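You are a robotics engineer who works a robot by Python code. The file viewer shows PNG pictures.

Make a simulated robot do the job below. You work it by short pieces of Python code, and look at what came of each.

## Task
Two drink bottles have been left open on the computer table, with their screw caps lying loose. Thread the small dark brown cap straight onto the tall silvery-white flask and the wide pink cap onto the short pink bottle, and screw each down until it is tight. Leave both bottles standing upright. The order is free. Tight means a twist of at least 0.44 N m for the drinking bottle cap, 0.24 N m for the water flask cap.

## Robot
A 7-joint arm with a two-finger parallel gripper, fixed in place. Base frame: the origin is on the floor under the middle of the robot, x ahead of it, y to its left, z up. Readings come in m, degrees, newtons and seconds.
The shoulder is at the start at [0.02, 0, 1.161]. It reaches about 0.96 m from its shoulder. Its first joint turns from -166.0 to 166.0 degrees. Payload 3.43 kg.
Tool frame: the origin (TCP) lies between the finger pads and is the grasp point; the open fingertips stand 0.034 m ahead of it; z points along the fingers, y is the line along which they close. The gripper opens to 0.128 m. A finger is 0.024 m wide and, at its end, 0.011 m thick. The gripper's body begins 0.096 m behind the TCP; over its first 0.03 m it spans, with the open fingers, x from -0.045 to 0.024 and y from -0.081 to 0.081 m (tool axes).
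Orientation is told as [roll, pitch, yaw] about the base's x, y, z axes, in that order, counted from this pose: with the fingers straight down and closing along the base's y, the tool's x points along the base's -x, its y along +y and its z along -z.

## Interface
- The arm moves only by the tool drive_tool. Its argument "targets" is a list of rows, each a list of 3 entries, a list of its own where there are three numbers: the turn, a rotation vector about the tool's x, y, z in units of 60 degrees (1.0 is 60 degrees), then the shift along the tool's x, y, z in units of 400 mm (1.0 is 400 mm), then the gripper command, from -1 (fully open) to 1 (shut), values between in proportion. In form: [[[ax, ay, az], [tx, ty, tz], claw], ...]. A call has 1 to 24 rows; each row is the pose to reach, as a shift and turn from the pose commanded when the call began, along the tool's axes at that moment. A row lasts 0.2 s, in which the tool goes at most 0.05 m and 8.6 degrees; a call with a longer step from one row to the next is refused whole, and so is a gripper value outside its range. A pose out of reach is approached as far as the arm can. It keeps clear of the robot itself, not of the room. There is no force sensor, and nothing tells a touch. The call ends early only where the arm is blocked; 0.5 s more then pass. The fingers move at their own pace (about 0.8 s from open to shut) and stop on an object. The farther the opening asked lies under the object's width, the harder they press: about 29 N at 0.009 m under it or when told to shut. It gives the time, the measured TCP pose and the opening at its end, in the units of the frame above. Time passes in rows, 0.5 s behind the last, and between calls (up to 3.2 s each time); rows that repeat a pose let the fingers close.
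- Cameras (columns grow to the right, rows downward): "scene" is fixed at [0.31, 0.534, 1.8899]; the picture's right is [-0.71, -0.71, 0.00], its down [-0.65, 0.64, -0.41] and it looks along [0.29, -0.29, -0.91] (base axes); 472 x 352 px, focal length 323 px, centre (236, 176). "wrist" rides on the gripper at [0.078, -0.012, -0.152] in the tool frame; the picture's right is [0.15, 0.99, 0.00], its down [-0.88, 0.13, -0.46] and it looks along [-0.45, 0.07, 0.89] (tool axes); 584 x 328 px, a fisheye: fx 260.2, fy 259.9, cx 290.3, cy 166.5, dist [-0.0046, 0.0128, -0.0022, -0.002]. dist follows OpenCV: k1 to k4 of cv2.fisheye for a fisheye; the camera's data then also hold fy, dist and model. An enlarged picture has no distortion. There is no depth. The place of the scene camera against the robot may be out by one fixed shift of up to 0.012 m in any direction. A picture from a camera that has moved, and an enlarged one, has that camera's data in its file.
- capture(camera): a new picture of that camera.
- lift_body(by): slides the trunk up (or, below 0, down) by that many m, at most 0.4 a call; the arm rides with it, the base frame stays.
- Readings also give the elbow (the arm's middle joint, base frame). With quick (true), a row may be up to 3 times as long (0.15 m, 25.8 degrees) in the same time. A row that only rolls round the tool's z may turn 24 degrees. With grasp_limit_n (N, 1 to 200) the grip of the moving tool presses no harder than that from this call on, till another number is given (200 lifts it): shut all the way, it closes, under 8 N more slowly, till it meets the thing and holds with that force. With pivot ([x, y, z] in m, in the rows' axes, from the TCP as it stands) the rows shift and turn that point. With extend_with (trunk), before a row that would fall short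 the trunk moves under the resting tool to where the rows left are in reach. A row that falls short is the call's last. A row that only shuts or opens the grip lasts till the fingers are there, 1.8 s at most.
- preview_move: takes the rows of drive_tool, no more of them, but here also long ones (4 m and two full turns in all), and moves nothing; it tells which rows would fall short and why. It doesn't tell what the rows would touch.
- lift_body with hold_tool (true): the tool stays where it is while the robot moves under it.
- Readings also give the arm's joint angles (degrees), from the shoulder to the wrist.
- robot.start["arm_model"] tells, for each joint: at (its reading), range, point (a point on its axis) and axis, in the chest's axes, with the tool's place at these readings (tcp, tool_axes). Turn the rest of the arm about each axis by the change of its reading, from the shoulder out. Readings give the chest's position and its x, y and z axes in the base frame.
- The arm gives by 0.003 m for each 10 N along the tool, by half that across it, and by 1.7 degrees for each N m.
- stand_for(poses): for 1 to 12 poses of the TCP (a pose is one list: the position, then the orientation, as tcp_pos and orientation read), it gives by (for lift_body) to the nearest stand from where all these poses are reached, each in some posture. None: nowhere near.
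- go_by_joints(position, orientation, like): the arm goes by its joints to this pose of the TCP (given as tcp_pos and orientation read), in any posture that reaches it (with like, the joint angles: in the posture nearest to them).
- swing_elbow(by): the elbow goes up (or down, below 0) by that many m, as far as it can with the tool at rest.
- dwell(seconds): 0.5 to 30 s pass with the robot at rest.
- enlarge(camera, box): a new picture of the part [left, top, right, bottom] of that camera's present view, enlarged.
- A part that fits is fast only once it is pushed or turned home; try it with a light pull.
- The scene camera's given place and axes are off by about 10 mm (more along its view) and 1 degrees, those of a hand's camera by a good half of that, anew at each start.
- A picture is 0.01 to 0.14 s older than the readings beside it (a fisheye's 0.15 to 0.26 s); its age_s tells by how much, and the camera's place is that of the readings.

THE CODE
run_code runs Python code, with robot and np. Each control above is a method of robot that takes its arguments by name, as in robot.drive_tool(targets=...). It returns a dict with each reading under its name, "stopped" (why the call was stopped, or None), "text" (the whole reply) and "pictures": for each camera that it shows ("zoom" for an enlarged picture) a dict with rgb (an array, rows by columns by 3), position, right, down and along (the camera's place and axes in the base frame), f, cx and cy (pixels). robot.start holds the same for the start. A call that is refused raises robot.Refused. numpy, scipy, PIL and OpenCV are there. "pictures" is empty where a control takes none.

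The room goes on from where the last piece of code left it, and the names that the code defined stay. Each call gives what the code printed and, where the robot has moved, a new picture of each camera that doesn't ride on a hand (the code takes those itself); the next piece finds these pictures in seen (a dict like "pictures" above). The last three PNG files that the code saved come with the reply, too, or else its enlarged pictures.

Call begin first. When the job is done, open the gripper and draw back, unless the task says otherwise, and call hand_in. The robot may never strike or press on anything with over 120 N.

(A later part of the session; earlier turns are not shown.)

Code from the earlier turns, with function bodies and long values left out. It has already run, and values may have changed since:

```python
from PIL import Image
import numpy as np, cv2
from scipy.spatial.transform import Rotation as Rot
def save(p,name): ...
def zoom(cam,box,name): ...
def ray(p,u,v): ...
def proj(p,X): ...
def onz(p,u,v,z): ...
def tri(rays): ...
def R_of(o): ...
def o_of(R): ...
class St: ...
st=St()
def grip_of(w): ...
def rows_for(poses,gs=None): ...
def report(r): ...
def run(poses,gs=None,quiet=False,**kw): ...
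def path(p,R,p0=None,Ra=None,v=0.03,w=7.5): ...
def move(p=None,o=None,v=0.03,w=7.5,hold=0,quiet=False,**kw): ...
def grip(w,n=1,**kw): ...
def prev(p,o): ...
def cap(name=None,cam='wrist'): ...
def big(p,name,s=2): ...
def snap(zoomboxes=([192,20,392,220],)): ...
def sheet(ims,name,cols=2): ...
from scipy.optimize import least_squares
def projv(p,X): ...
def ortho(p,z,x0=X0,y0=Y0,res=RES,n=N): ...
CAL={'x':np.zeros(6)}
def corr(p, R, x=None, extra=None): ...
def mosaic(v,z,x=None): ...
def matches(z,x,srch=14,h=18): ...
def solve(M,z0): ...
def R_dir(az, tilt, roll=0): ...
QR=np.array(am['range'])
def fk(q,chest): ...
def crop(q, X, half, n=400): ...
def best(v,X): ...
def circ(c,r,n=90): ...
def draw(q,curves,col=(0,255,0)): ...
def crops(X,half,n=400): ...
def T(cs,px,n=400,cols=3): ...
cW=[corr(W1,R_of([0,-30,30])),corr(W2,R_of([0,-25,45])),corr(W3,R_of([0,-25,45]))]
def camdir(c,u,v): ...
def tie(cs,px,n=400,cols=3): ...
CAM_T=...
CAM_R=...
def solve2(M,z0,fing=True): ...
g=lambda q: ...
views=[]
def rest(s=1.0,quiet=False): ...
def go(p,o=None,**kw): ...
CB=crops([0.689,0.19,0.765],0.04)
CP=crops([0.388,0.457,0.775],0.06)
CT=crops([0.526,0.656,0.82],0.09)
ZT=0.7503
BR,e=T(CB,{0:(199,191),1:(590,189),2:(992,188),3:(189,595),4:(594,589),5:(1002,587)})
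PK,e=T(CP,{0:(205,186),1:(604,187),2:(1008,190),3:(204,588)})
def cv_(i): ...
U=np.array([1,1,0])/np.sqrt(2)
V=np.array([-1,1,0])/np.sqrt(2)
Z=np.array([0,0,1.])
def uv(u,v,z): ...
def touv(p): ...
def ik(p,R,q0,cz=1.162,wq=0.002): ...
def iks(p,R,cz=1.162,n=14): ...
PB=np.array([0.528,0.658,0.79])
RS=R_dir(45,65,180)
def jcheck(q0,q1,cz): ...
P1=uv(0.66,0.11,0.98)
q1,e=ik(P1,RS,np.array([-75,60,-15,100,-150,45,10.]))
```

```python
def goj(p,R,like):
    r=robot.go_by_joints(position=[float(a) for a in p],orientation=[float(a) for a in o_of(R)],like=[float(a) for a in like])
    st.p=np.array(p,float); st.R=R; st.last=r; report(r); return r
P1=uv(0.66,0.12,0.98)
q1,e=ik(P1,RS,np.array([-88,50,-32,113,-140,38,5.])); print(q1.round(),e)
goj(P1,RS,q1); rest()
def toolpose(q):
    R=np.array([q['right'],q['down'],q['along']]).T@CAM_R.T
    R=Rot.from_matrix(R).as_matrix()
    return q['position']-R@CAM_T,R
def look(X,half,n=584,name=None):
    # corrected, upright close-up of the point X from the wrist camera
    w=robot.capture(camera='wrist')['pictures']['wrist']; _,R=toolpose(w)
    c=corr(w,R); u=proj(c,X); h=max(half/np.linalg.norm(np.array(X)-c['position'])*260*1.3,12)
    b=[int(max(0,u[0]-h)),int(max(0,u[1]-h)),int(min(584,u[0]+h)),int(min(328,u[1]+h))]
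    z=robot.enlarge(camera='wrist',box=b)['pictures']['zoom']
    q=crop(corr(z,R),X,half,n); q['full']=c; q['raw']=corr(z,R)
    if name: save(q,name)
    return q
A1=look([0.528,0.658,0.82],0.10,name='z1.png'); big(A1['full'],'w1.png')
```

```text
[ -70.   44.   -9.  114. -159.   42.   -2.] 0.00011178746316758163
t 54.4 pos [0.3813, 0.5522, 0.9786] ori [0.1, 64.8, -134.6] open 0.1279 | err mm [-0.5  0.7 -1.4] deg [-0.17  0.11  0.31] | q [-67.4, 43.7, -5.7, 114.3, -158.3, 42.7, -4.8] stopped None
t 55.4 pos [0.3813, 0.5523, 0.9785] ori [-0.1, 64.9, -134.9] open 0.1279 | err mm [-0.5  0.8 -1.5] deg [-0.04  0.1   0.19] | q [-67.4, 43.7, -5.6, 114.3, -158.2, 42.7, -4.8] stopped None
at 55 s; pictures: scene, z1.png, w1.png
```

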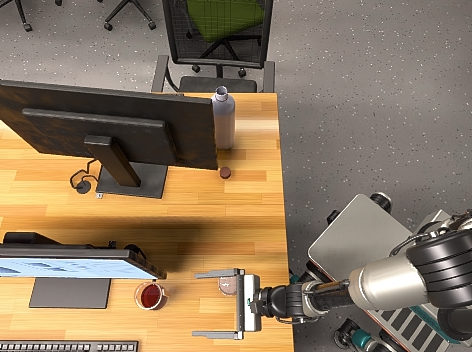

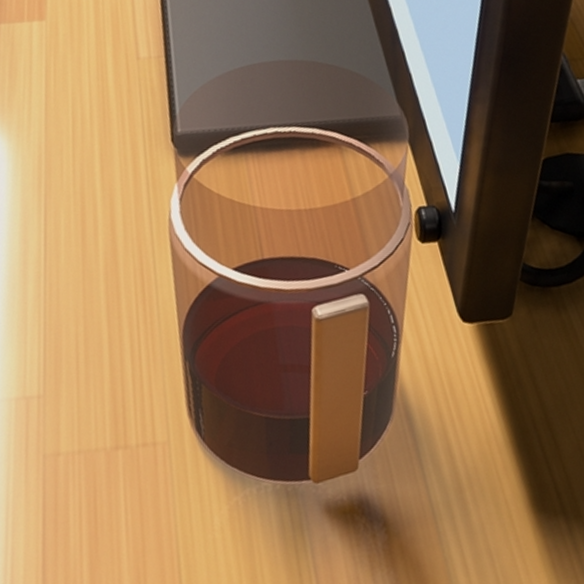

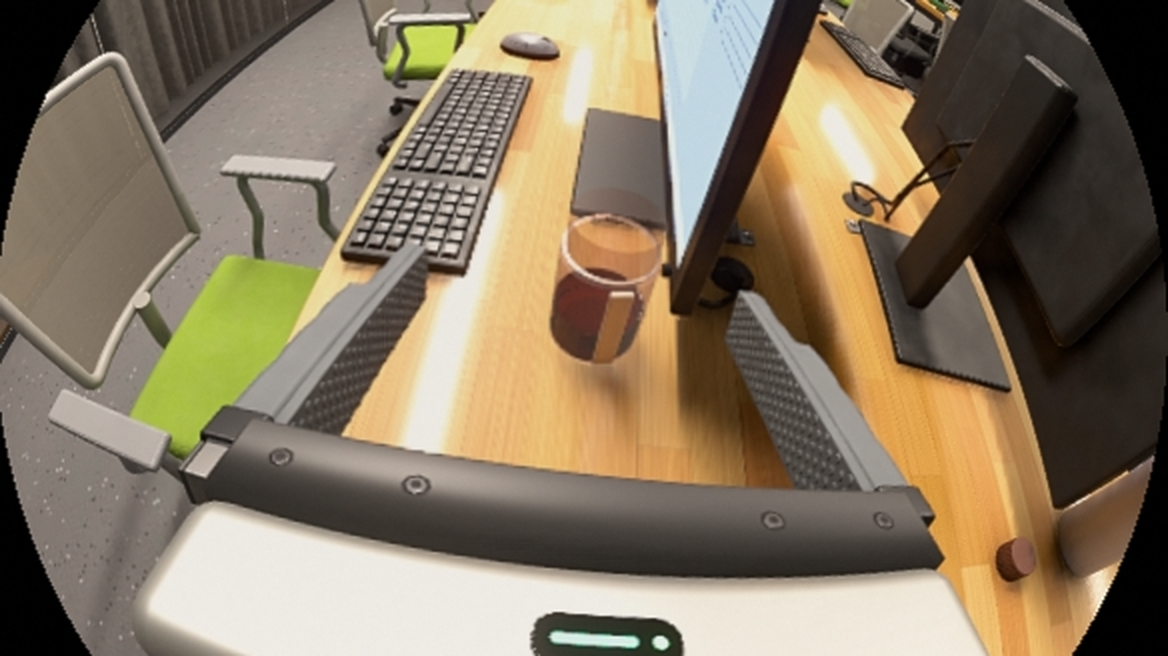

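```python
X,e=tri([ray(A1,291,208),ray(CT[2],200,133),ray(CT[0],206,129)]); print('ring',X,touv(X),e,242/A1['f']*np.linalg.norm(X-A1['position']))
Xk,e=tri([ray(A1,417,224),ray(CT[2],293,152)]); print('knob face',touv(Xk),e)
PB0=X.copy()
Xs,e=tri([ray(A1,340,305),ray(CT[2],225,204),ray(CT[0],166,184),ray(CT[1],167,213)]); print('strap',Xs,e,np.degrees(np.arctan2(*(Xs-X)[1::-1])))
STRAP0=Xs.copy()
Image.fromarray(draw(A1,[circ([X[0],X[1],z],r,200) for z,r in ((ZT,0.038),(X[2],0.039),(0.884,0.036))])).save('z1.png')
G=np.array([X[0],X[1],0.789])+V*0.002
a=RS[:,2]
prev(G-a*0.13,RS)
go(G-a*0.13,RS)
A2=look([0.528,0.658,0.82],0.10,name='z2.png'); big(A2['full'],'w1.png')
```

```text
ring [0.52954027 0.65958387 0.85494855] [0.8408 0.092  0.8549] [0.0014, 0.0009, 0.0006] 0.07836845248385901
knob face [0.8395 0.0506 0.8449] [0.0009, 0.0009]
strap [0.50821443 0.62454937 0.84966579] [0.0016, 0.0014, 0.0004, 0.0002] -121.32926945320344
every row is in reach
t 58.2 pos [0.4443, 0.578, 0.8439] ori [0.1, 64.9, -135.2] open 0.1279 | err mm [-0.5  0.3 -0. ] deg [-0.1   0.04 -0.29] | q [-58.0, 66.6, -0.2, 94.4, -163.5, 46.4, -5.7] stopped None
at 58 s; pictures: scene, z1.png, z2.png, w1.png
```

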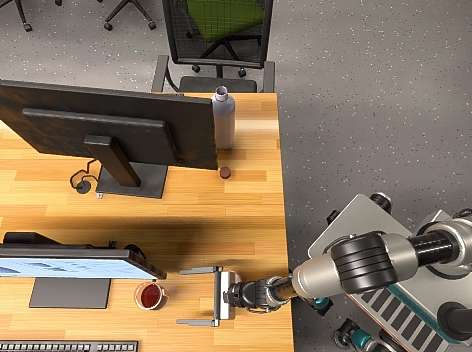

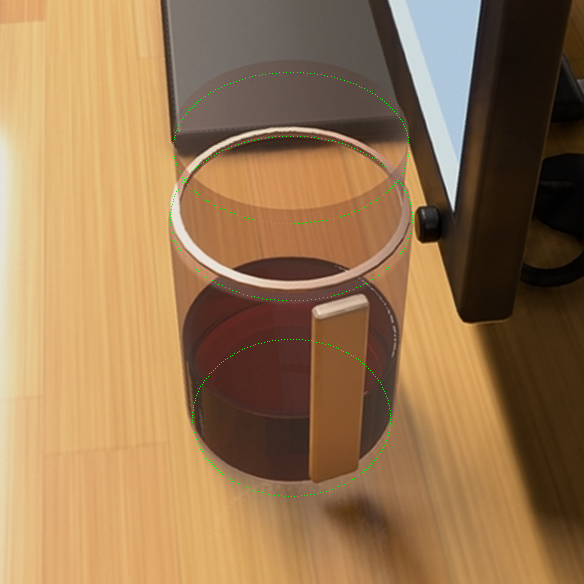

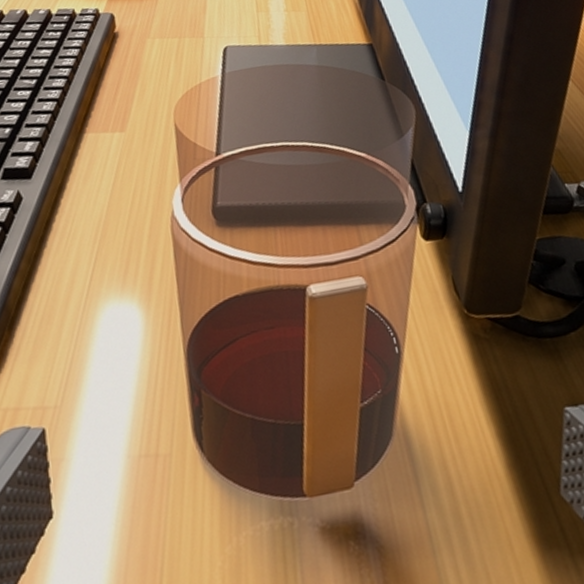

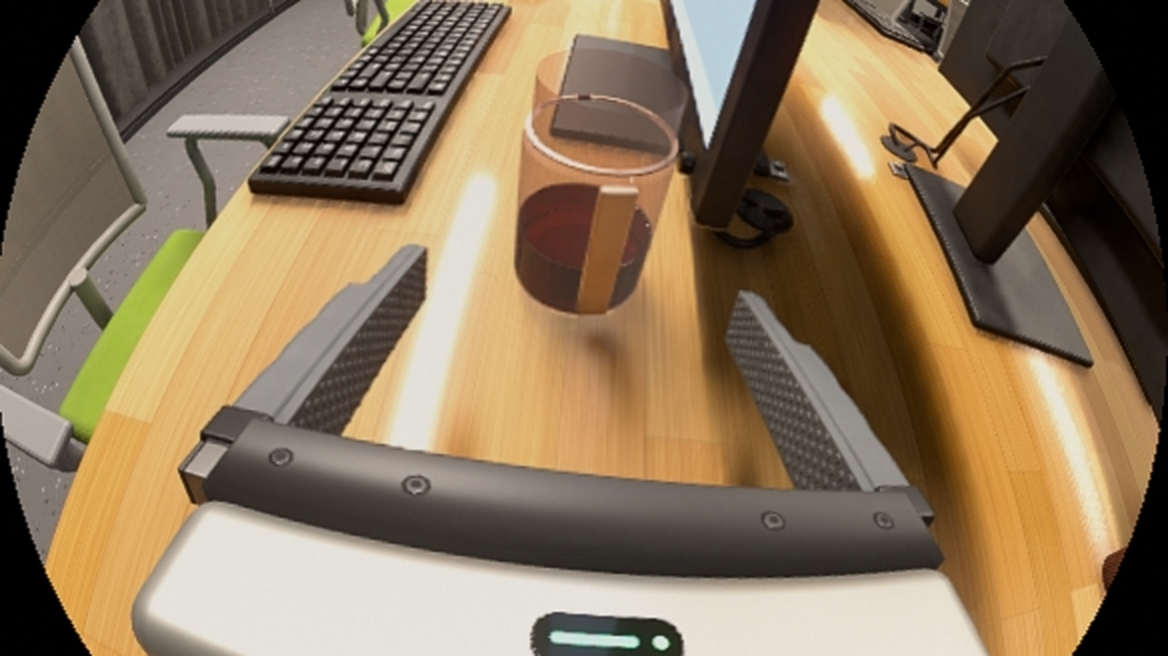

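```python
def fitcirc(obs,c0,r0,fixz=None,fixr=None):
    # obs: (picture,u,v) points on a level circle
    def unpack(x): return x[0],x[1],(x[2] if fixz is None else fixz),(x[3] if fixr is None else fixr)
    def res(x):
        cx,cy,z,r=unpack(x); out=[]
        for q,u,v in obs:
            C=projv(q,circ([cx,cy,z],r,1440)); d=np.linalg.norm(C-[u,v],axis=1); i=int(np.argmin(d[:-1])); t=C[i+1]-C[i]; t/=np.linalg.norm(t)
            out.append((t[0]*(v-C[i,1])-t[1]*(u-C[i,0]))/q['f']*np.linalg.norm(q['position']-[cx,cy,z])*1000)
        return np.array(out+[(x[2]-c0[2])*1,(x[3]-r0)*1])
    s=least_squares(res,[c0[0],c0[1],c0[2],r0],x_scale=0.001,diff_step=1e-4)
    print('circle',np.round(unpack(s.x),4),'res mm',s.fun[:-2].round(1)); return np.array(unpack(s.x))
c1=fitcirc([(A2,294,143),(A2,294,267),(A2,172,207),(A2,417,205),(A1,291,127),(A1,291,290),(A1,170,210),(A1,412,210)],PB0,0.039)
c2=fitcirc([(A2,294,63),(A2,294,165),(A2,174,113),(A2,415,113),(A1,291,59),(A1,291,209)],[PB0[0],PB0[1],0.889],0.036)
print(touv(c1[:3]),touv(c2[:3]))
G=np.array([c1[0],c1[1],0.789])+V*0.0015
grip(0.106,n=3)
prev(G,RS)
go(G-a*0.05,RS,v=0.015)
big(cap(),'w1.png')
```

```text
circle [0.5375 0.6655 0.85   0.0403] res mm [ 0.2  0.2  0.1  0.4 -0.2 -0.2 -0.1 -0.3]
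circle [0.5364 0.6644 0.8825 0.0369] res mm [ 0.3  0.2 -0.1 -0.1 -0.1 -0.1]
[0.8507 0.0905 0.85  ] [0.8491 0.0905 0.8825]
t 59.2 pos [0.4443, 0.5781, 0.8439] ori [0.1, 64.9, -135.2] open 0.1063 | err mm [-0.5  0.4 -0. ] deg [-0.1   0.04 -0.29] | q [-58.0, 66.6, -0.2, 94.4, -163.5, 46.4, -5.7] stopped None
every row is in reach
t 62.0 pos [0.5021, 0.6333, 0.8087] ori [0.0, 64.9, -134.8] open 0.1063 | err mm [-2.3 -1.2 -1.4] deg [-0.07  0.07  0.2 ] | q [-56.4, 78.5, -1.1, 70.2, -162.9, 34.2, -8.6] stopped None
at 62 s; pictures: scene, w1.png
```

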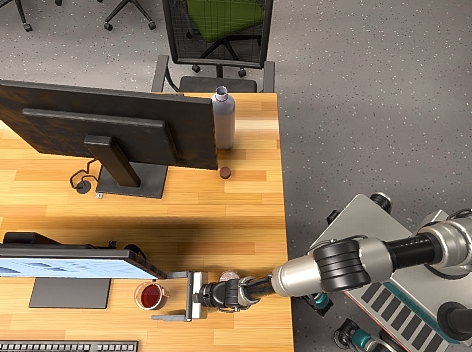

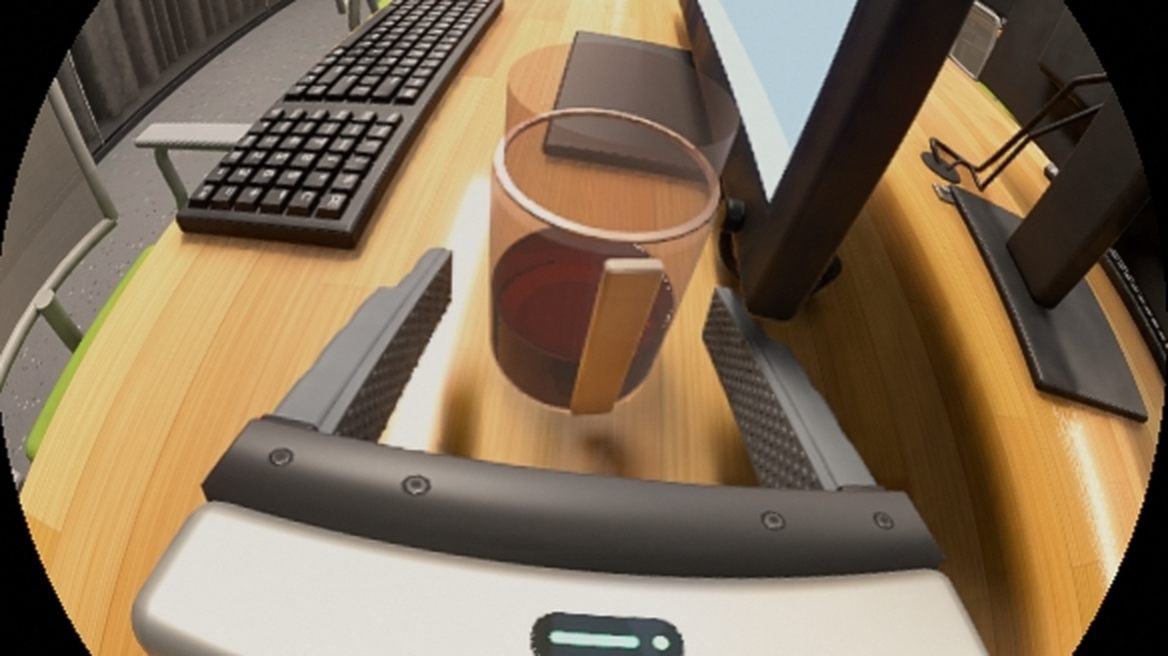

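```python
G=uv(0.843,0.0925,0.788)
go(G,RS,v=0.01)
big(cap(),'w1.png')
grip(0.088,n=2)
grip(0.0,n=8,grasp_limit_n=12)
rest(0.5)
big(cap(),'w2.png')
```

```text
t 64.5 pos [0.5304, 0.6622, 0.7882] ori [0.0, 64.9, -134.8] open 0.1063 | err mm [-0.3  0.7  0.2] deg [-0.07  0.07  0.2 ] | q [-56.3, 87.0, -2.5, 53.8, -159.6, 26.4, -11.4] stopped None
t 65.3 pos [0.5304, 0.6622, 0.7883] ori [0.0, 64.9, -134.8] open 0.0879 | err mm [-0.3  0.7  0.3] deg [-0.07  0.07  0.2 ] | q [-56.3, 87.0, -2.5, 53.8, -159.6, 26.4, -11.4] stopped None
t 67.9 pos [0.5305, 0.6622, 0.7883] ori [-0.1, 64.9, -134.9] open 0.077 | err mm [-0.2  0.7  0.3] deg [-0.04  0.1   0.19] | q [-56.3, 87.0, -2.5, 53.8, -159.6, 26.4, -11.4] stopped None
t 68.4 pos [0.5305, 0.6622, 0.7883] ori [-0.1, 64.9, -134.9] open 0.077 | err mm [-0.2  0.7  0.3] deg [-0.04  0.1   0.19] | q [-56.3, 87.0, -2.5, 53.8, -159.6, 26.4, -11.4] stopped None
at 68 s; pictures: scene, w1.png, w2.png
```

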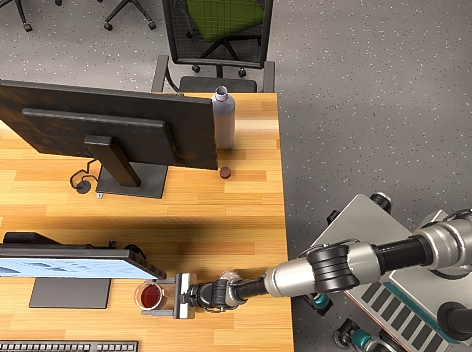

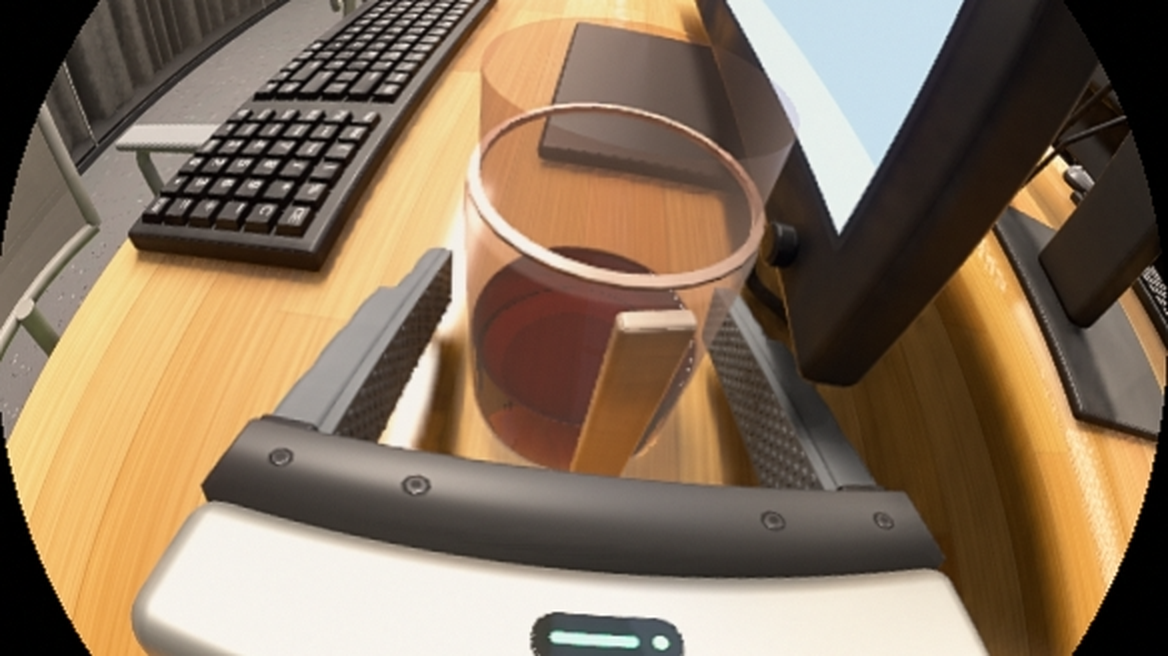

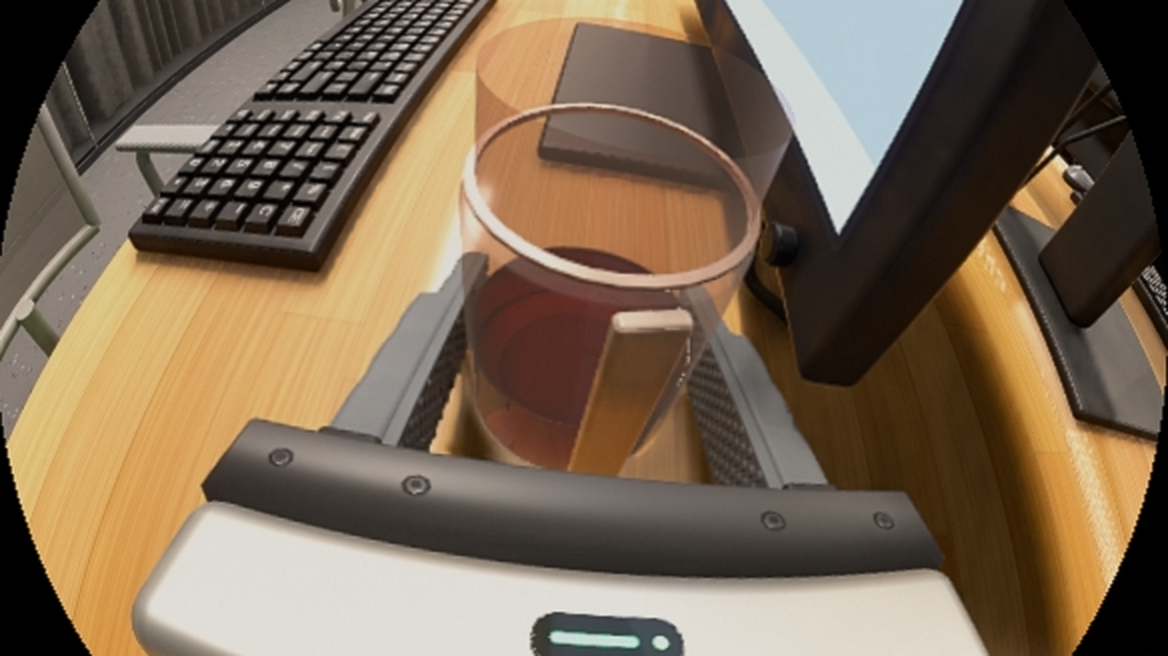

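```python
def smooth(pts,Rs=None,v=0.015,w=5):
    # eased path through way points
    P=[st.p]+[np.array(p,float) for p in pts]; RR=[st.R]+([st.R]*len(pts) if Rs is None else Rs)
    L=np.array([max(np.linalg.norm(P[i+1]-P[i])/v,np.degrees(Rot.from_matrix(RR[i+1]@RR[i].T).magnitude())/w,1e-6) for i in range(len(pts))]); C=np.concatenate([[0],np.cumsum(L)])
    n=int(np.ceil(C[-1]*1.5))+1; out=[]
    for k in range(1,n+1):
        t=k/n; s=(3*t*t-2*t**3)*C[-1]; i=min(int(np.searchsorted(C,s,side='right'))-1,len(pts)-1); f=(s-C[i])/L[i]
        out.append((P[i]*(1-f)+P[i+1]*f,Rot.from_rotvec(Rot.from_matrix(RR[i+1]@RR[i].T).as_rotvec()*f).as_matrix()@RR[i]))
    return out
grip(0.0,n=3,grasp_limit_n=25)
run(smooth([uv(0.843,0.098,0.792),uv(0.838,0.122,0.795)],v=0.006)); rest(0.5)
big(cap(),'w1.png')
prev(uv(0.60,0.19,0.80),RS)
```

```text
t 69.1 pos [0.5305, 0.6622, 0.7883] ori [-0.1, 64.9, -134.9] open 0.0768 | err mm [-0.2  0.7  0.3] deg [-0.04  0.1   0.19] | q [-56.3, 87.0, -2.5, 53.8, -159.6, 26.4, -11.4] stopped None
t 71.4 pos [0.5058, 0.6779, 0.7941] ori [-0.1, 64.9, -134.9] open 0.0768 | err mm [-0.5 -0.9 -0.9] deg [-0.04  0.1   0.19] | q [-59.5, 86.1, -3.5, 54.6, -154.0, 26.6, -14.2] stopped None
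t 71.9 pos [0.5059, 0.6778, 0.7942] ori [-0.1, 64.9, -134.9] open 0.0768 | err mm [-0.4 -1.  -0.8] deg [-0.04  0.1   0.19] | q [-59.5, 86.1, -3.5, 54.6, -154.1, 26.6, -14.2] stopped None
every row is in reach
at 72 s; pictures: scene, w1.png
```

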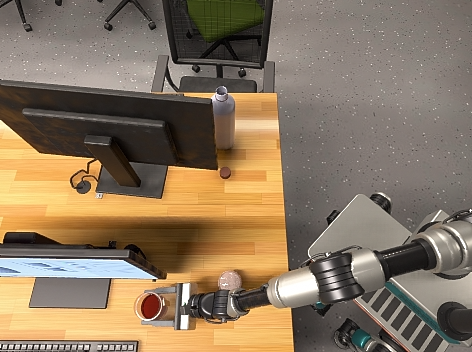

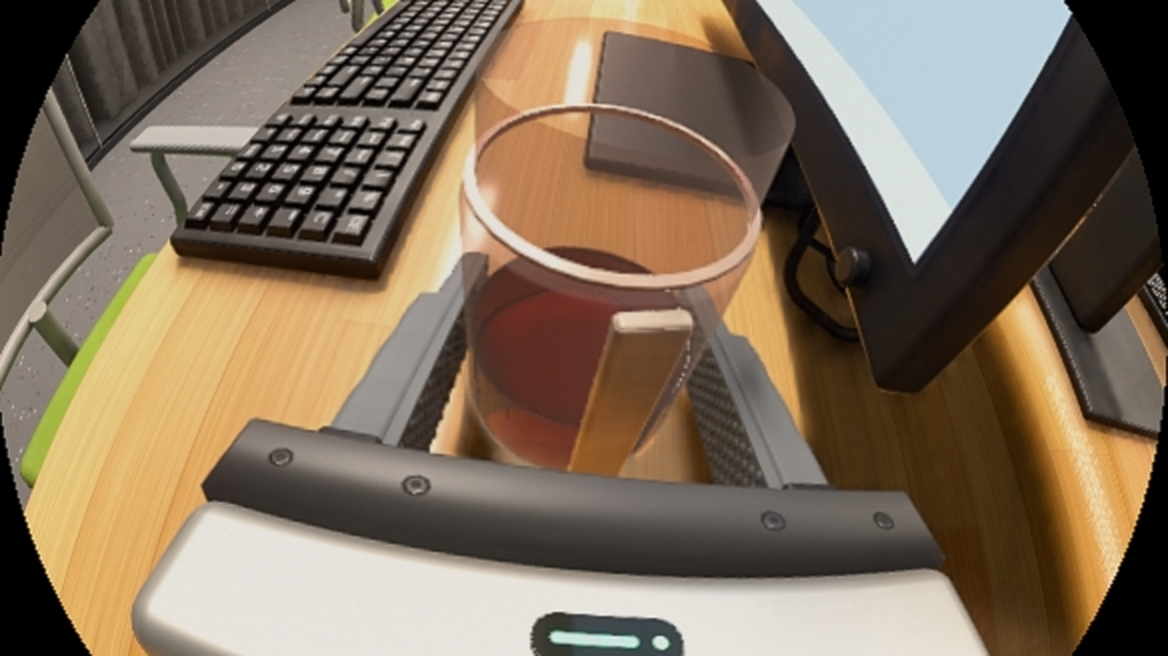

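```python
r=run(smooth([uv(0.79,0.16,0.81),uv(0.60,0.19,0.81)],v=0.016)); rest(0.5)
assert not r['stopped']
run(smooth([uv(0.60,0.19,0.7872)],v=0.005)); rest(0.5)
big(cap(),'w1.png')
```

```text
t 77.6 pos [0.291, 0.5587, 0.8109] ori [-0.1, 64.9, -134.9] open 0.0768 | err mm [1.1 0.1 0.9] deg [-0.04  0.1   0.19] | q [-71.7, 67.8, 3.0, 107.4, -150.0, 62.0, -5.3] stopped None
t 78.1 pos [0.2913, 0.5592, 0.811] ori [-0.1, 64.9, -134.9] open 0.0768 | err mm [1.4 0.6 1. ] deg [-0.04  0.1   0.19] | q [-71.7, 67.9, 3.0, 107.3, -150.0, 62.0, -5.3] stopped None
t 79.9 pos [0.2913, 0.5582, 0.7883] ori [-0.1, 64.9, -134.9] open 0.0768 | err mm [ 1.4 -0.4  1.1] deg [-0.04  0.1   0.19] | q [-71.8, 71.4, 2.9, 104.7, -150.4, 62.8, -4.8] stopped None
t 80.4 pos [0.2912, 0.5582, 0.7882] ori [-0.1, 64.9, -134.8] open 0.0768 | err mm [ 1.3 -0.4  1. ] deg [-0.04  0.1   0.29] | q [-71.8, 71.4, 2.9, 104.7, -150.4, 62.8, -4.8] stopped None
at 80 s; pictures: scene, w1.png
```

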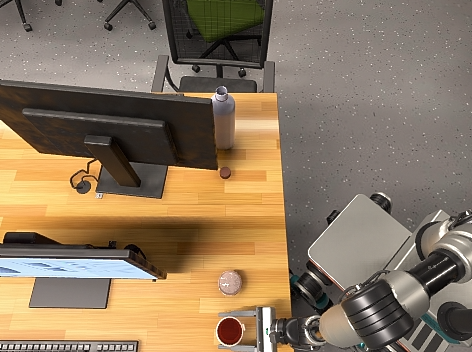

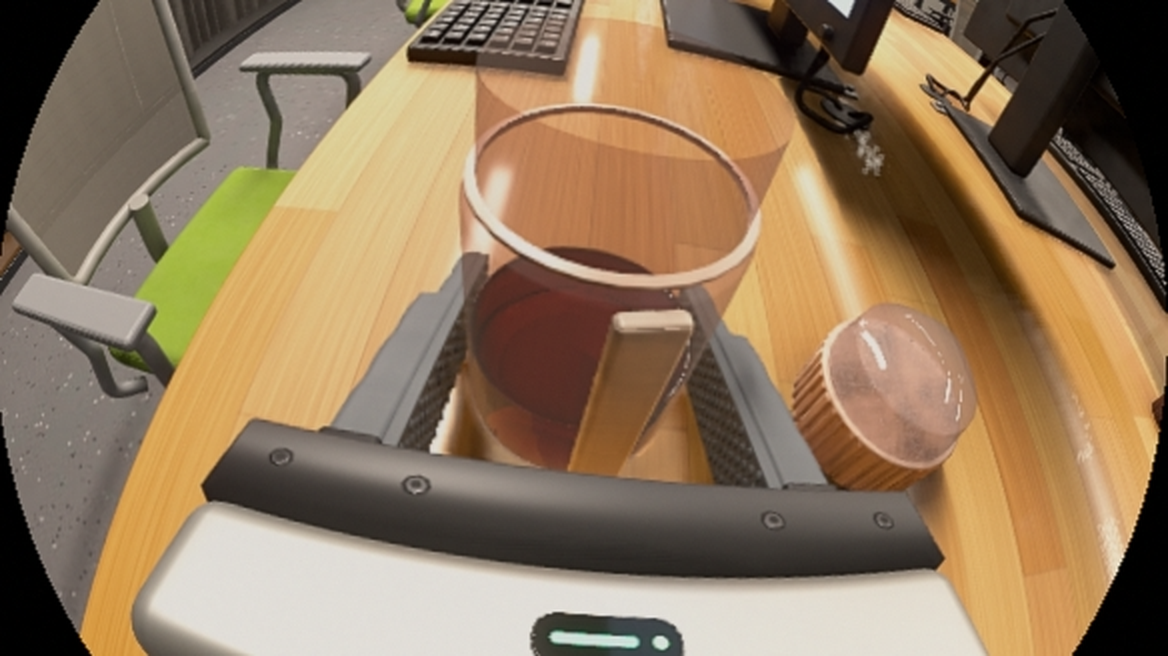

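```python
go(uv(0.60,0.19,0.786),v=0.005)
grip(0.082,n=2); grip(0.11,n=3); rest(0.5)
PB1=uv(0.60,0.19,0.0)
B0=look(PB1+Z*0.84,0.075,name='z1.png')
K0=look([PK[0],PK[1],0.775],0.06,name='z2.png')
prev(st.p-a*0.03+Z*0.0,RS)
run(smooth([uv(0.57,0.19,0.85),uv(0.56,0.19,0.93)],v=0.02)); rest()
B1=look(PB1+Z*0.84,0.075,name='z3.png')
```

```text
t 81.7 pos [0.2912, 0.5581, 0.7883] ori [-0.1, 64.9, -134.9] open 0.0768 | err mm [ 1.3 -0.5  2.3] deg [-0.04  0.1   0.19] | q [-71.8, 71.4, 2.9, 104.7, -150.4, 62.8, -4.8] stopped None
t 82.5 pos [0.2904, 0.5579, 0.7851] ori [-0.1, 64.9, -134.8] open 0.0821 | err mm [ 0.5 -0.7 -0.9] deg [-0.04  0.1   0.29] | q [-71.8, 71.7, 2.9, 104.6, -150.4, 63.1, -4.7] stopped None
t 83.5 pos [0.2905, 0.5579, 0.7851] ori [-0.1, 64.9, -134.9] open 0.1096 | err mm [ 0.6 -0.7 -0.9] deg [-0.04  0.1   0.19] | q [-71.8, 71.7, 2.9, 104.6, -150.4, 63.1, -4.7] stopped None
t 84.0 pos [0.2905, 0.5579, 0.7852] ori [-0.1, 64.9, -134.9] open 0.1096 | err mm [ 0.6 -0.7 -0.8] deg [-0.04  0.1   0.19] | q [-71.8, 71.7, 2.9, 104.6, -150.4, 63.1, -4.7] stopped None
every row is in reach
t 87.0 pos [0.2615, 0.529, 0.9294] ori [-0.1, 64.9, -134.9] open 0.1096 | err mm [-0.1 -1.3 -0.6] deg [-0.04  0.1   0.19] | q [-72.8, 47.5, 5.2, 124.1, -145.0, 59.9, -8.8] stopped None
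t 88.0 pos [0.2613, 0.529, 0.9293] ori [-0.1, 64.9, -134.9] open 0.1096 | err mm [-0.3 -1.3 -0.7] deg [-0.04  0.1   0.19] | q [-72.8, 47.5, 5.2, 124.1, -145.0, 59.9, -8.8] stopped None
at 88 s; pictures: scene, z1.png, z2.png, z3.png
```

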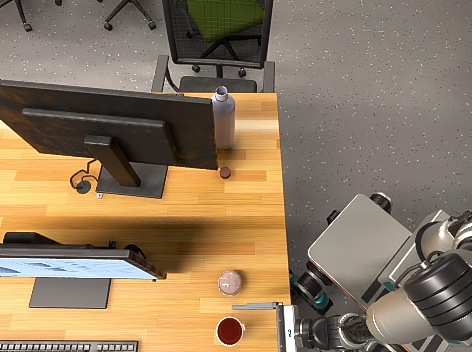

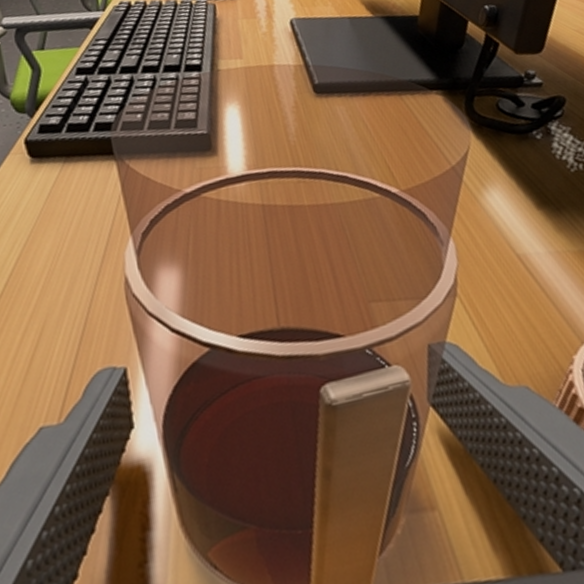

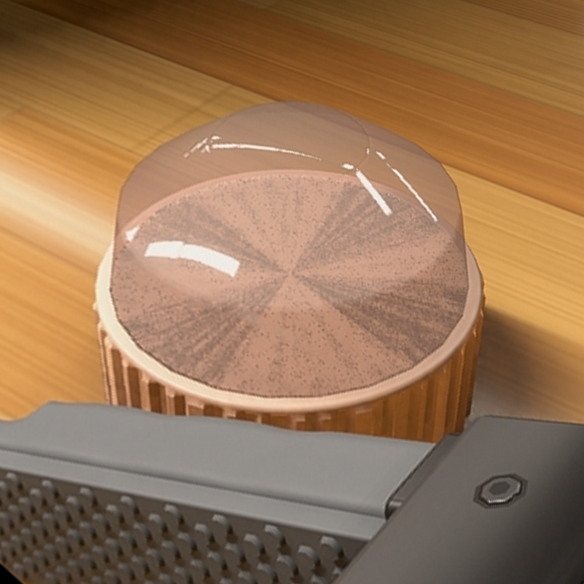

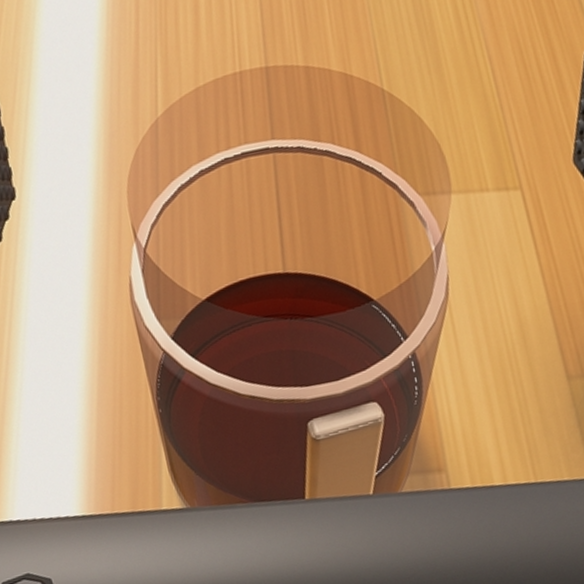

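```python
NK=fitcirc([(B0,290,65),(B0,290,204),(B0,112,135),(B0,468,135),(B1,290,65),(B1,290,318),(B1,128,190),(B1,451,190)],PB1+Z*0.886,0.036)
RG=fitcirc([(B0,291,168),(B0,291,355),(B0,125,268),(B0,458,265),(B1,290,139),(B1,290,400),(B1,131,270),(B1,449,265)],PB1+Z*0.855,0.039)
print(onz(K0,291,274,0.779))
print(tri([ray(B0,365,382),ray(B1,345,419)]))
for yaw in (150,60,-30,-90):
    q,e=ik(np.array([NK[0],NK[1],0.90]),R_of([0,0,yaw]),np.array([-62,45,0,80,0,60,62-yaw])); print(yaw,q.round(),round(e,3))
P2=uv(0.56,0.10,1.02)
q1,e=ik(P2,R_of([0,0,135]),np.array([-55,30,0,90,0,60,-70.])); print(q1.round(),e)
jcheck(st.last['joint angles'],q1,1.161)
```

```text
circle [0.2888 0.5583 0.8863 0.0354] res mm [-0.  -0.1 -0.2 -0.1  0.1  0.2  0.2  0. ]
circle [0.2887 0.558  0.8567 0.0384] res mm [-0.2 -0.2 -0.2  0.1 -0.   0.1  0.3 -0. ]
[0.39001641 0.4594811  0.779     ]
(array([0.26559259, 0.52187684, 0.85215094]), [0.0001, 0.0001])
150 [-64.  56.  -0.  71.   0.  53. -86.] 0.0
60 [-64.  56.  -0.  71.   0.  53.   4.] 0.0
-30 [-64.  56.  -0.  71.   0.  53.  94.] 0.0
-90 [-64.  56.  -0.  71.   0.  53. 154.] 0.0
[-55.  37.   2.  86.  -2.  57. -77.] 1.1053198414094503e-06
tip [0.5899 0.1894 0.9171] cam [0.4637 0.189  1.0864] wrist [0.3317 0.1888 1.0377] elb [0.2688 0.1238 1.3778]
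tip [0.6191 0.0852 0.9478] cam [0.5012 0.1407 1.1141] wrist [0.3792 0.1879 1.0624] elb [0.2693 0.1074 1.3868]
tip [0.6054 0.0049 0.9609] cam [0.5244 0.0914 1.1358] wrist [0.4247 0.1811 1.0934] elb [0.2686 0.0912 1.3956]
tip [ 0.5712 -0.033   0.9577] cam [0.536  0.0474 1.1498] wrist [0.4669 0.1684 1.1303] elb [0.2666 0.0753 1.4042]
tip [ 0.5412 -0.0229  0.9491] cam [0.541  0.0153 1.1568] wrist [0.5043 0.1502 1.1725] elb [0.2634 0.0598 1.4125]
tip [0.5349 0.0275 0.9523] cam [ 5.4680e-01 -6.0000e-04  1.1613e+00] wrist [0.5357 0.1271 1.2193] elb [0.2591 0.0448 1.4206]
tip [0.56  0.1   0.985] cam [0.56  0.    1.171] wrist [0.56 0.1  1.27] elb [0.2537 0.0304 1.4285]
at 88 s; pictures: none, as the robot has not moved
```

```python
go(uv(0.56,0.17,0.99),RS)
goj(P2,R_of([0,0,135]),q1); rest()
go([0.3895,0.4594,0.90],[0,0,135])
K1=look([0.3895,0.4594,0.779],0.06,name='z1.png'); big(K1['full'],'w1.png')
```

```text
t 90.0 pos [0.278, 0.5152, 0.9929] ori [-0.1, 64.9, -134.9] open 0.1096 | err mm [ 2.2 -1.   2.9] deg [-0.04  0.1   0.19] | q [-71.5, 36.9, 3.6, 128.6, -145.4, 53.7, -11.0] stopped None
t 93.9 pos [0.325, 0.4664, 1.02] ori [-0.1, 0.2, 134.9] open 0.1096 | err mm [-0.3 -0.3  0. ] deg [-0.07 -0.21 -0.1 ] | q [-54.7, 36.6, 3.3, 86.0, -2.5, 57.6, -76.2] stopped None
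t 94.9 pos [0.3249, 0.4664, 1.0201] ori [-0.1, 0.2, 134.8] open 0.1096 | err mm [-0.4 -0.3  0.1] deg [-0.07 -0.21 -0.2 ] | q [-54.7, 36.6, 3.2, 86.0, -2.6, 57.6, -76.1] stopped None
t 97.5 pos [0.3867, 0.4618, 0.9006] ori [-0.1, 0.2, 134.8] open 0.1096 | err mm [-2.8  2.4  0.6] deg [-0.07 -0.21 -0.2 ] | q [-49.9, 51.7, 2.5, 80.0, -3.0, 48.4, -81.4] stopped None
at 98 s; pictures: scene, z1.png, w1.png
```

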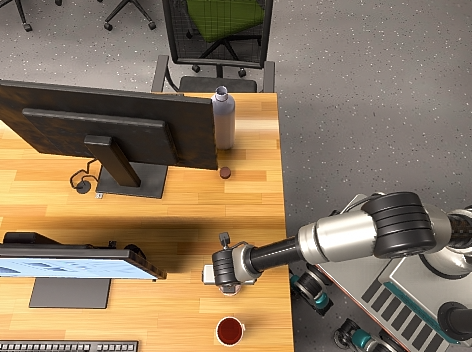

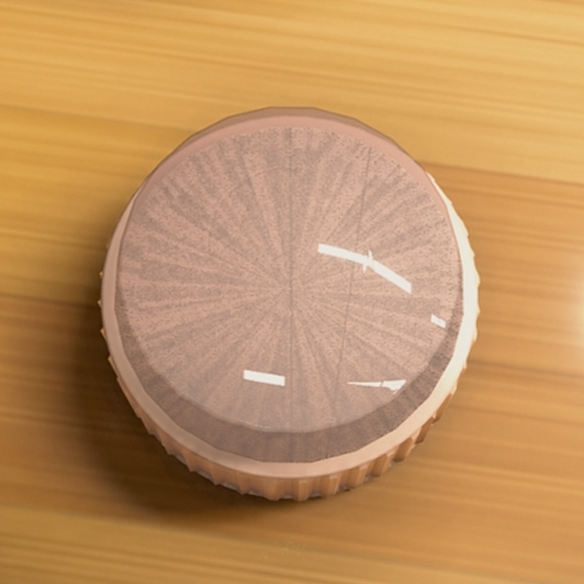

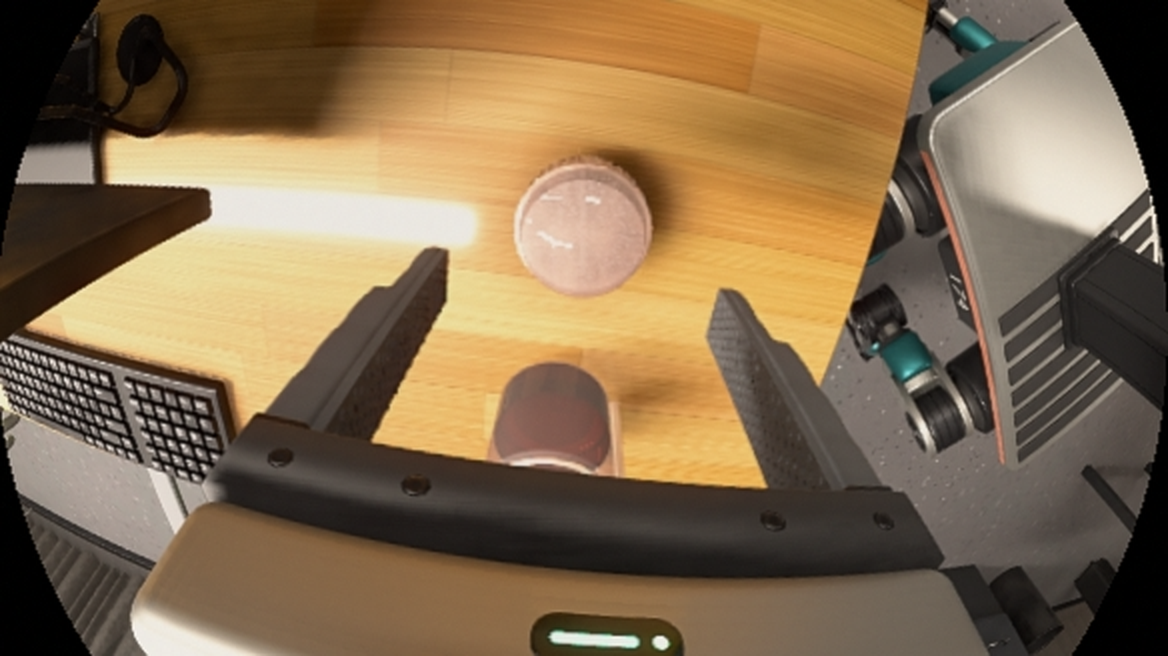

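```python
def meas():
    w=robot.capture(camera='wrist')['pictures']['wrist']; p2,R2=toolpose(w)
    return np.array(st.last['tcp_pos']),p2
def settle(target,tol=0.0007,it=4,axes=(1,1,1),gain=0.8):
    target=np.array(target,float); ax=np.array(axes)
    for k in range(it):
        e=(target-np.array(st.last['tcp_pos']))*ax
        if np.abs(e).max()<=tol: break
        move(st.p+e*gain,quiet=True); rest(0.5,quiet=True)
    print('settled: off target mm',((np.array(st.last['tcp_pos'])-target)*1000).round(1),'cmd-target',((st.p-target)*1000).round(1),'ori',st.last['orientation'])
c=onz(K1,290,296,0.779); print(c)
PK=np.array([0.3895,0.4594,0.779])
go([PK[0],PK[1],0.84],v=0.015); settle([PK[0],PK[1],0.84],axes=(1,1,0))
go(st.p-Z*0.0495,v=0.01); settle([PK[0],PK[1],0.7905])
K2=look(PK,0.07,name='z1.png'); print(meas())
```

```text
[0.38993888 0.45856042 0.779     ]
t 100.0 pos [0.3883, 0.4589, 0.8394] ori [-0.1, 0.2, 134.8] open 0.1096 | err mm [-1.2 -0.5 -0.6] deg [-0.07 -0.21 -0.2 ] | q [-49.6, 58.0, 2.8, 79.0, -3.8, 43.1, -81.1] stopped None
settled: off target mm [ 0.4 -1.6 -0.8] cmd-target [ 0.8 -1.5  0. ] ori [-0.1, 0.2, 134.8]
t 106.8 pos [0.3896, 0.4589, 0.7907] ori [-0.1, 0.2, 134.8] open 0.1096 | err mm [-0.7  1.   0.2] deg [-0.07 -0.21 -0.2 ] | q [-49.4, 63.8, 2.9, 76.9, -4.5, 39.5, -80.7] stopped None
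settled: off target mm [ 0.1 -0.5  0.2] cmd-target [ 0.8 -1.5  0. ] ori [-0.1, 0.2, 134.8]
(array([0.3896, 0.4589, 0.7907]), array([0.3892473 , 0.45813874, 0.78941322]))
at 107 s; pictures: scene, z1.png
```

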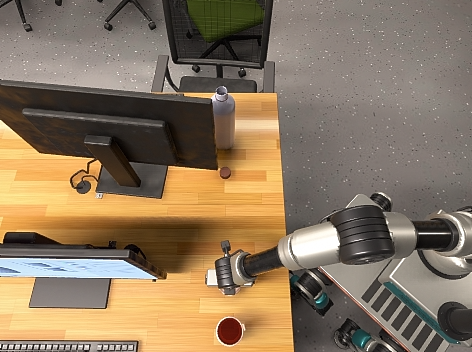

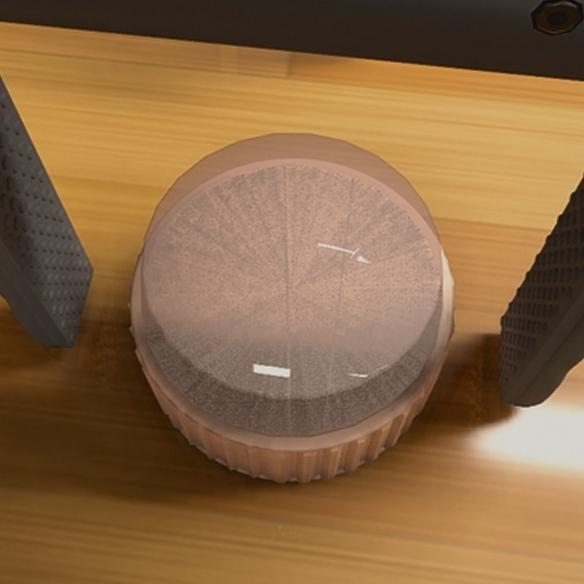

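```python
grip(0.088,n=2); grip(0.0,n=7,grasp_limit_n=10); grip(0.0,n=3,grasp_limit_n=200); rest(0.5)
zg=st.last['tcp_pos'][2]
def handview(box,name=None):
    # enlarged wrist picture, with the corrected camera given in tool axes
    z=robot.enlarge(camera='wrist',box=list(box))['pictures']['zoom']; q=dict(z)
    Rc=Rot.from_rotvec(CAL['x'][:3]).as_matrix()@CAM_R
    q['position']=CAM_T+CAL['x'][3:]; q['right'],q['down'],q['along']=Rc.T
    if name: save(q,name)
    return q
H0=handview([215,85,365,235])
go(st.p+Z*0.16,v=0.02)
H1=handview([215,85,365,235])
sheet([draw(h,[circ([0,0,0.0112],0.0385,200),circ([0,0,0.0400],0.0385,200),circ([0,0,0.0112],0.0005,20)]) for h in (H0,H1)],'s1.png')
```

```text
t 108.4 pos [0.3896, 0.4589, 0.7907] ori [-0.1, 0.2, 134.8] open 0.0882 | err mm [-0.7  1.   0.2] deg [-0.07 -0.21 -0.2 ] | q [-49.4, 63.8, 2.9, 76.9, -4.5, 39.5, -80.7] stopped None
t 111.0 pos [0.3896, 0.4589, 0.7907] ori [-0.1, 0.2, 134.8] open 0.0777 | err mm [-0.7  1.   0.2] deg [-0.07 -0.21 -0.2 ] | q [-49.4, 63.8, 2.9, 76.9, -4.5, 39.5, -80.7] stopped None
t 111.7 pos [0.3896, 0.4589, 0.7907] ori [-0.1, 0.2, 134.8] open 0.0773 | err mm [-0.7  1.   0.2] deg [-0.07 -0.21 -0.2 ] | q [-49.4, 63.8, 2.9, 76.9, -4.5, 39.5, -80.7] stopped None
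t 112.2 pos [0.3896, 0.4589, 0.7907] ori [-0.1, 0.2, 134.8] open 0.0773 | err mm [-0.7  1.   0.2] deg [-0.07 -0.21 -0.2 ] | q [-49.4, 63.8, 2.9, 76.9, -4.5, 39.5, -80.7] stopped None
t 115.6 pos [0.3905, 0.458, 0.9506] ori [-0.1, 0.2, 134.8] open 0.0773 | err mm [0.2 0.1 0.1] deg [-0.07 -0.21 -0.2 ] | q [-49.1, 46.7, 3.1, 79.9, -3.1, 53.5, -81.7] stopped None
at 116 s; pictures: scene, s1.png
```

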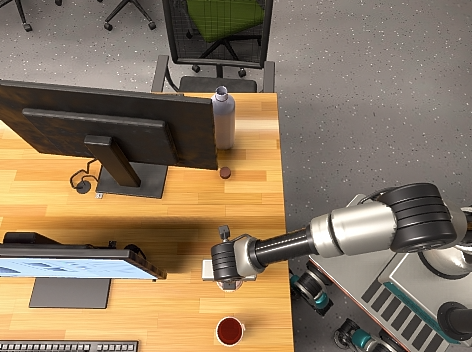

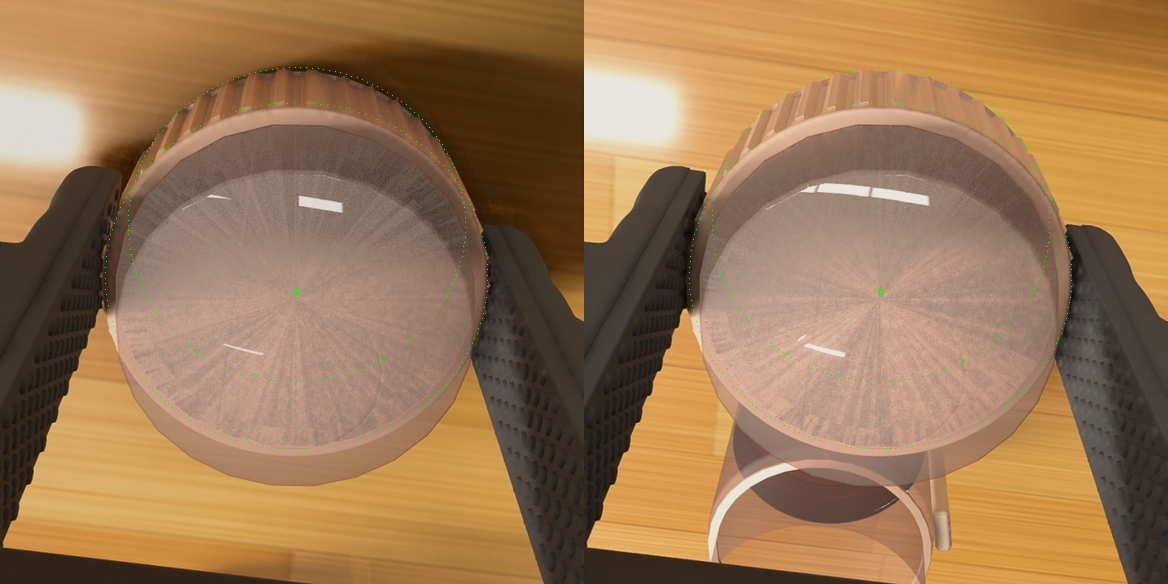

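```python
def spin_poses(d,step=7.5,dz=0.0,c=None):
    n=int(np.ceil(abs(d)/step)); out=[]
    for k in range(1,n+1):
        Rz=Rot.from_euler('z',d*k/n,degrees=True).as_matrix()
        p=st.p if c is None else np.array([c[0],c[1],0])+Rz@(st.p-np.array([c[0],c[1],0]))
        out.append((p+Z*dz*k/n,Rz@st.R))
    return out
OFF=np.array([-0.001,0,0])
def tcp_for(c,z,R,off): 
    p=np.array([c[0],c[1],z])-R@off; p[2]=z; return p
R1=R_of([0,0,222])
go(tcp_for(NK,0.95,R1,OFF),R1,v=0.02)
go(tcp_for(NK,0.934,R1,OFF),v=0.005); settle(tcp_for(NK,0.934,R1,OFF),tol=0.0008,it=3)
C1=look([NK[0],NK[1],0.875],0.07)
tp=np.array(st.last['tcp_pos']); print(meas())
Image.fromarray(draw(C1,[circ([NK[0],NK[1],0.8863],0.0354,200),circ([NK[0],NK[1],0.8567],0.0384,200)])).save('z1.png'); save(C1,'z2.png')
```

```text
t 119.5 pos [0.289, 0.5595, 0.9477] ori [0.0, -0.2, -138.4] open 0.0773 | err mm [-0.5  0.5 -2.3] deg [-0.13  0.15 -0.4 ] | q [-51.6, 54.0, 22.8, 70.0, -21.2, 60.2, -145.2] stopped None
t 121.8 pos [0.2904, 0.5589, 0.933] ori [0.0, -0.2, -138.4] open 0.0773 | err mm [ 0.9 -0.1 -1. ] deg [-0.13  0.15 -0.4 ] | q [-51.6, 55.2, 22.5, 70.3, -21.7, 58.7, -145.1] stopped None
settled: off target mm [-1.3  0.6 -0.3] cmd-target [-1.8  0.2 -0.4] ori [0.0, -0.2, -138.4]
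(array([0.2882, 0.5596, 0.9337]), array([0.28681422, 0.55803428, 0.93480293]))
at 125 s; pictures: scene, z1.png, z2.png
```

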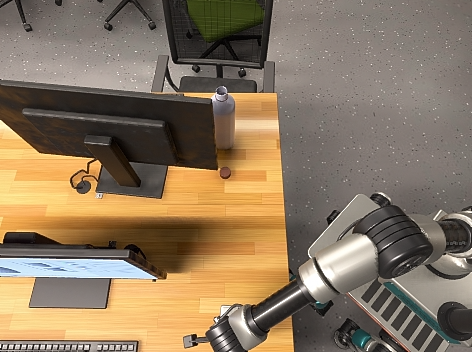

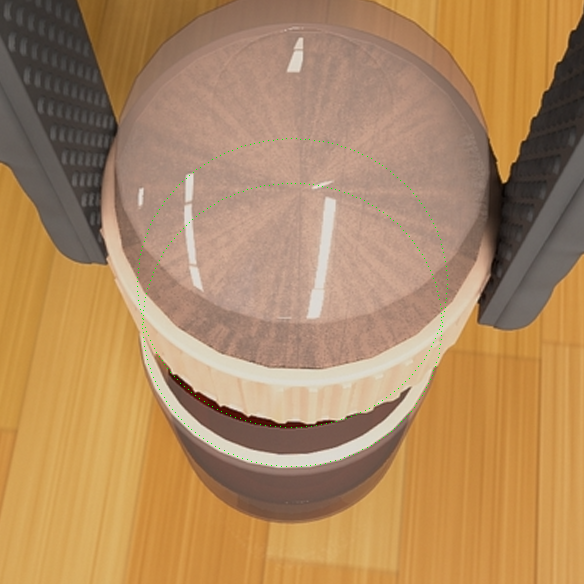

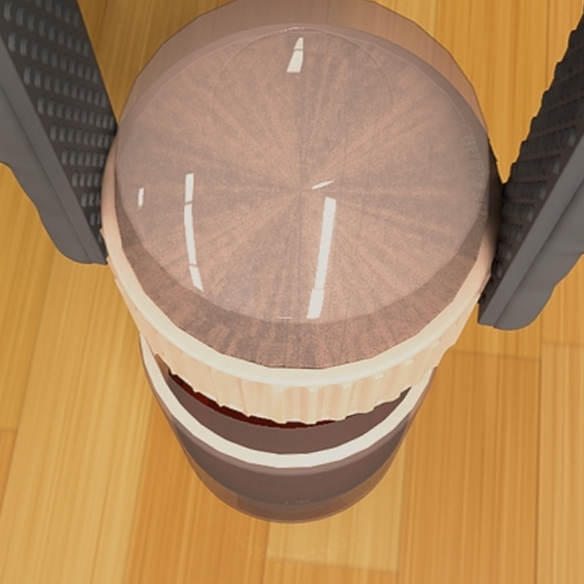

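```python
def edges(q,c,z,r,angs,sign,span=0.003,ch=None):
    # radial edge search about a level circle; angs in deg from the side facing the camera
    g=q['rgb'].astype(np.float32); g=cv2.GaussianBlur(g.mean(2) if ch is None else g[...,ch],(0,0),1.0)
    d=q['position'][:2]-np.array(c[:2]); a0=np.arctan2(d[1],d[0]); out=[]
    rr=np.linspace(r-span,r+span,61)
    for A in angs:
        t=a0+np.radians(A); P=np.stack([c[0]+rr*np.cos(t),c[1]+rr*np.sin(t),np.full_like(rr,z)],-1)
        u=projv(q,P).astype(np.float32); s=cv2.remap(g,u[None,:,0],u[None,:,1],cv2.INTER_LINEAR)[0]
        ds=np.gradient(s)*sign if sign else np.abs(np.gradient(s)); out.append(P[int(np.argmax(ds))])
    return np.array(out)
def fit2(P,r=None):
    f=lambda x:(np.linalg.norm(P[:,:2]-x[:2],axis=1)-(x[2] if r is None else r))*1000
    s=least_squares(f,[*(P[:,:2].mean(0)*0+P0_[:2]),0.03],loss='soft_l1',f_scale=0.2,x_scale=0.001); return s.x,np.median(np.abs(s.fun))
P0_=NK
E=edges(C1,NK,0.8567,0.0384,np.arange(-60,61,4),-1,ch=2); x,e=fit2(E,0.0384); print('ring',x,e,fit2(E))
tpc,Rc_=toolpose(robot.capture(camera='wrist')['pictures']['wrist'])
cc=onz(C1,301,187,tpc[2]-0.0112); print('cap',cc,'cap in tool',Rc_.T@(cc-tpc)); print('ring - cap mm',(x[:2]-cc[:2])*1000)
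```

```text
ring [0.28944059 0.55813258 0.03      ] 0.0545793004175163 (array([0.2893047 , 0.55795722, 0.03858758]), np.float64(0.040463597789197614))
cap [0.28514258 0.5565416  0.92360293] cap in tool [-2.18325803e-03 -2.74243254e-05  1.12113822e-02]
ring - cap mm [4.29800772 1.59098031]
at 125 s; pictures: none, as the robot has not moved
```

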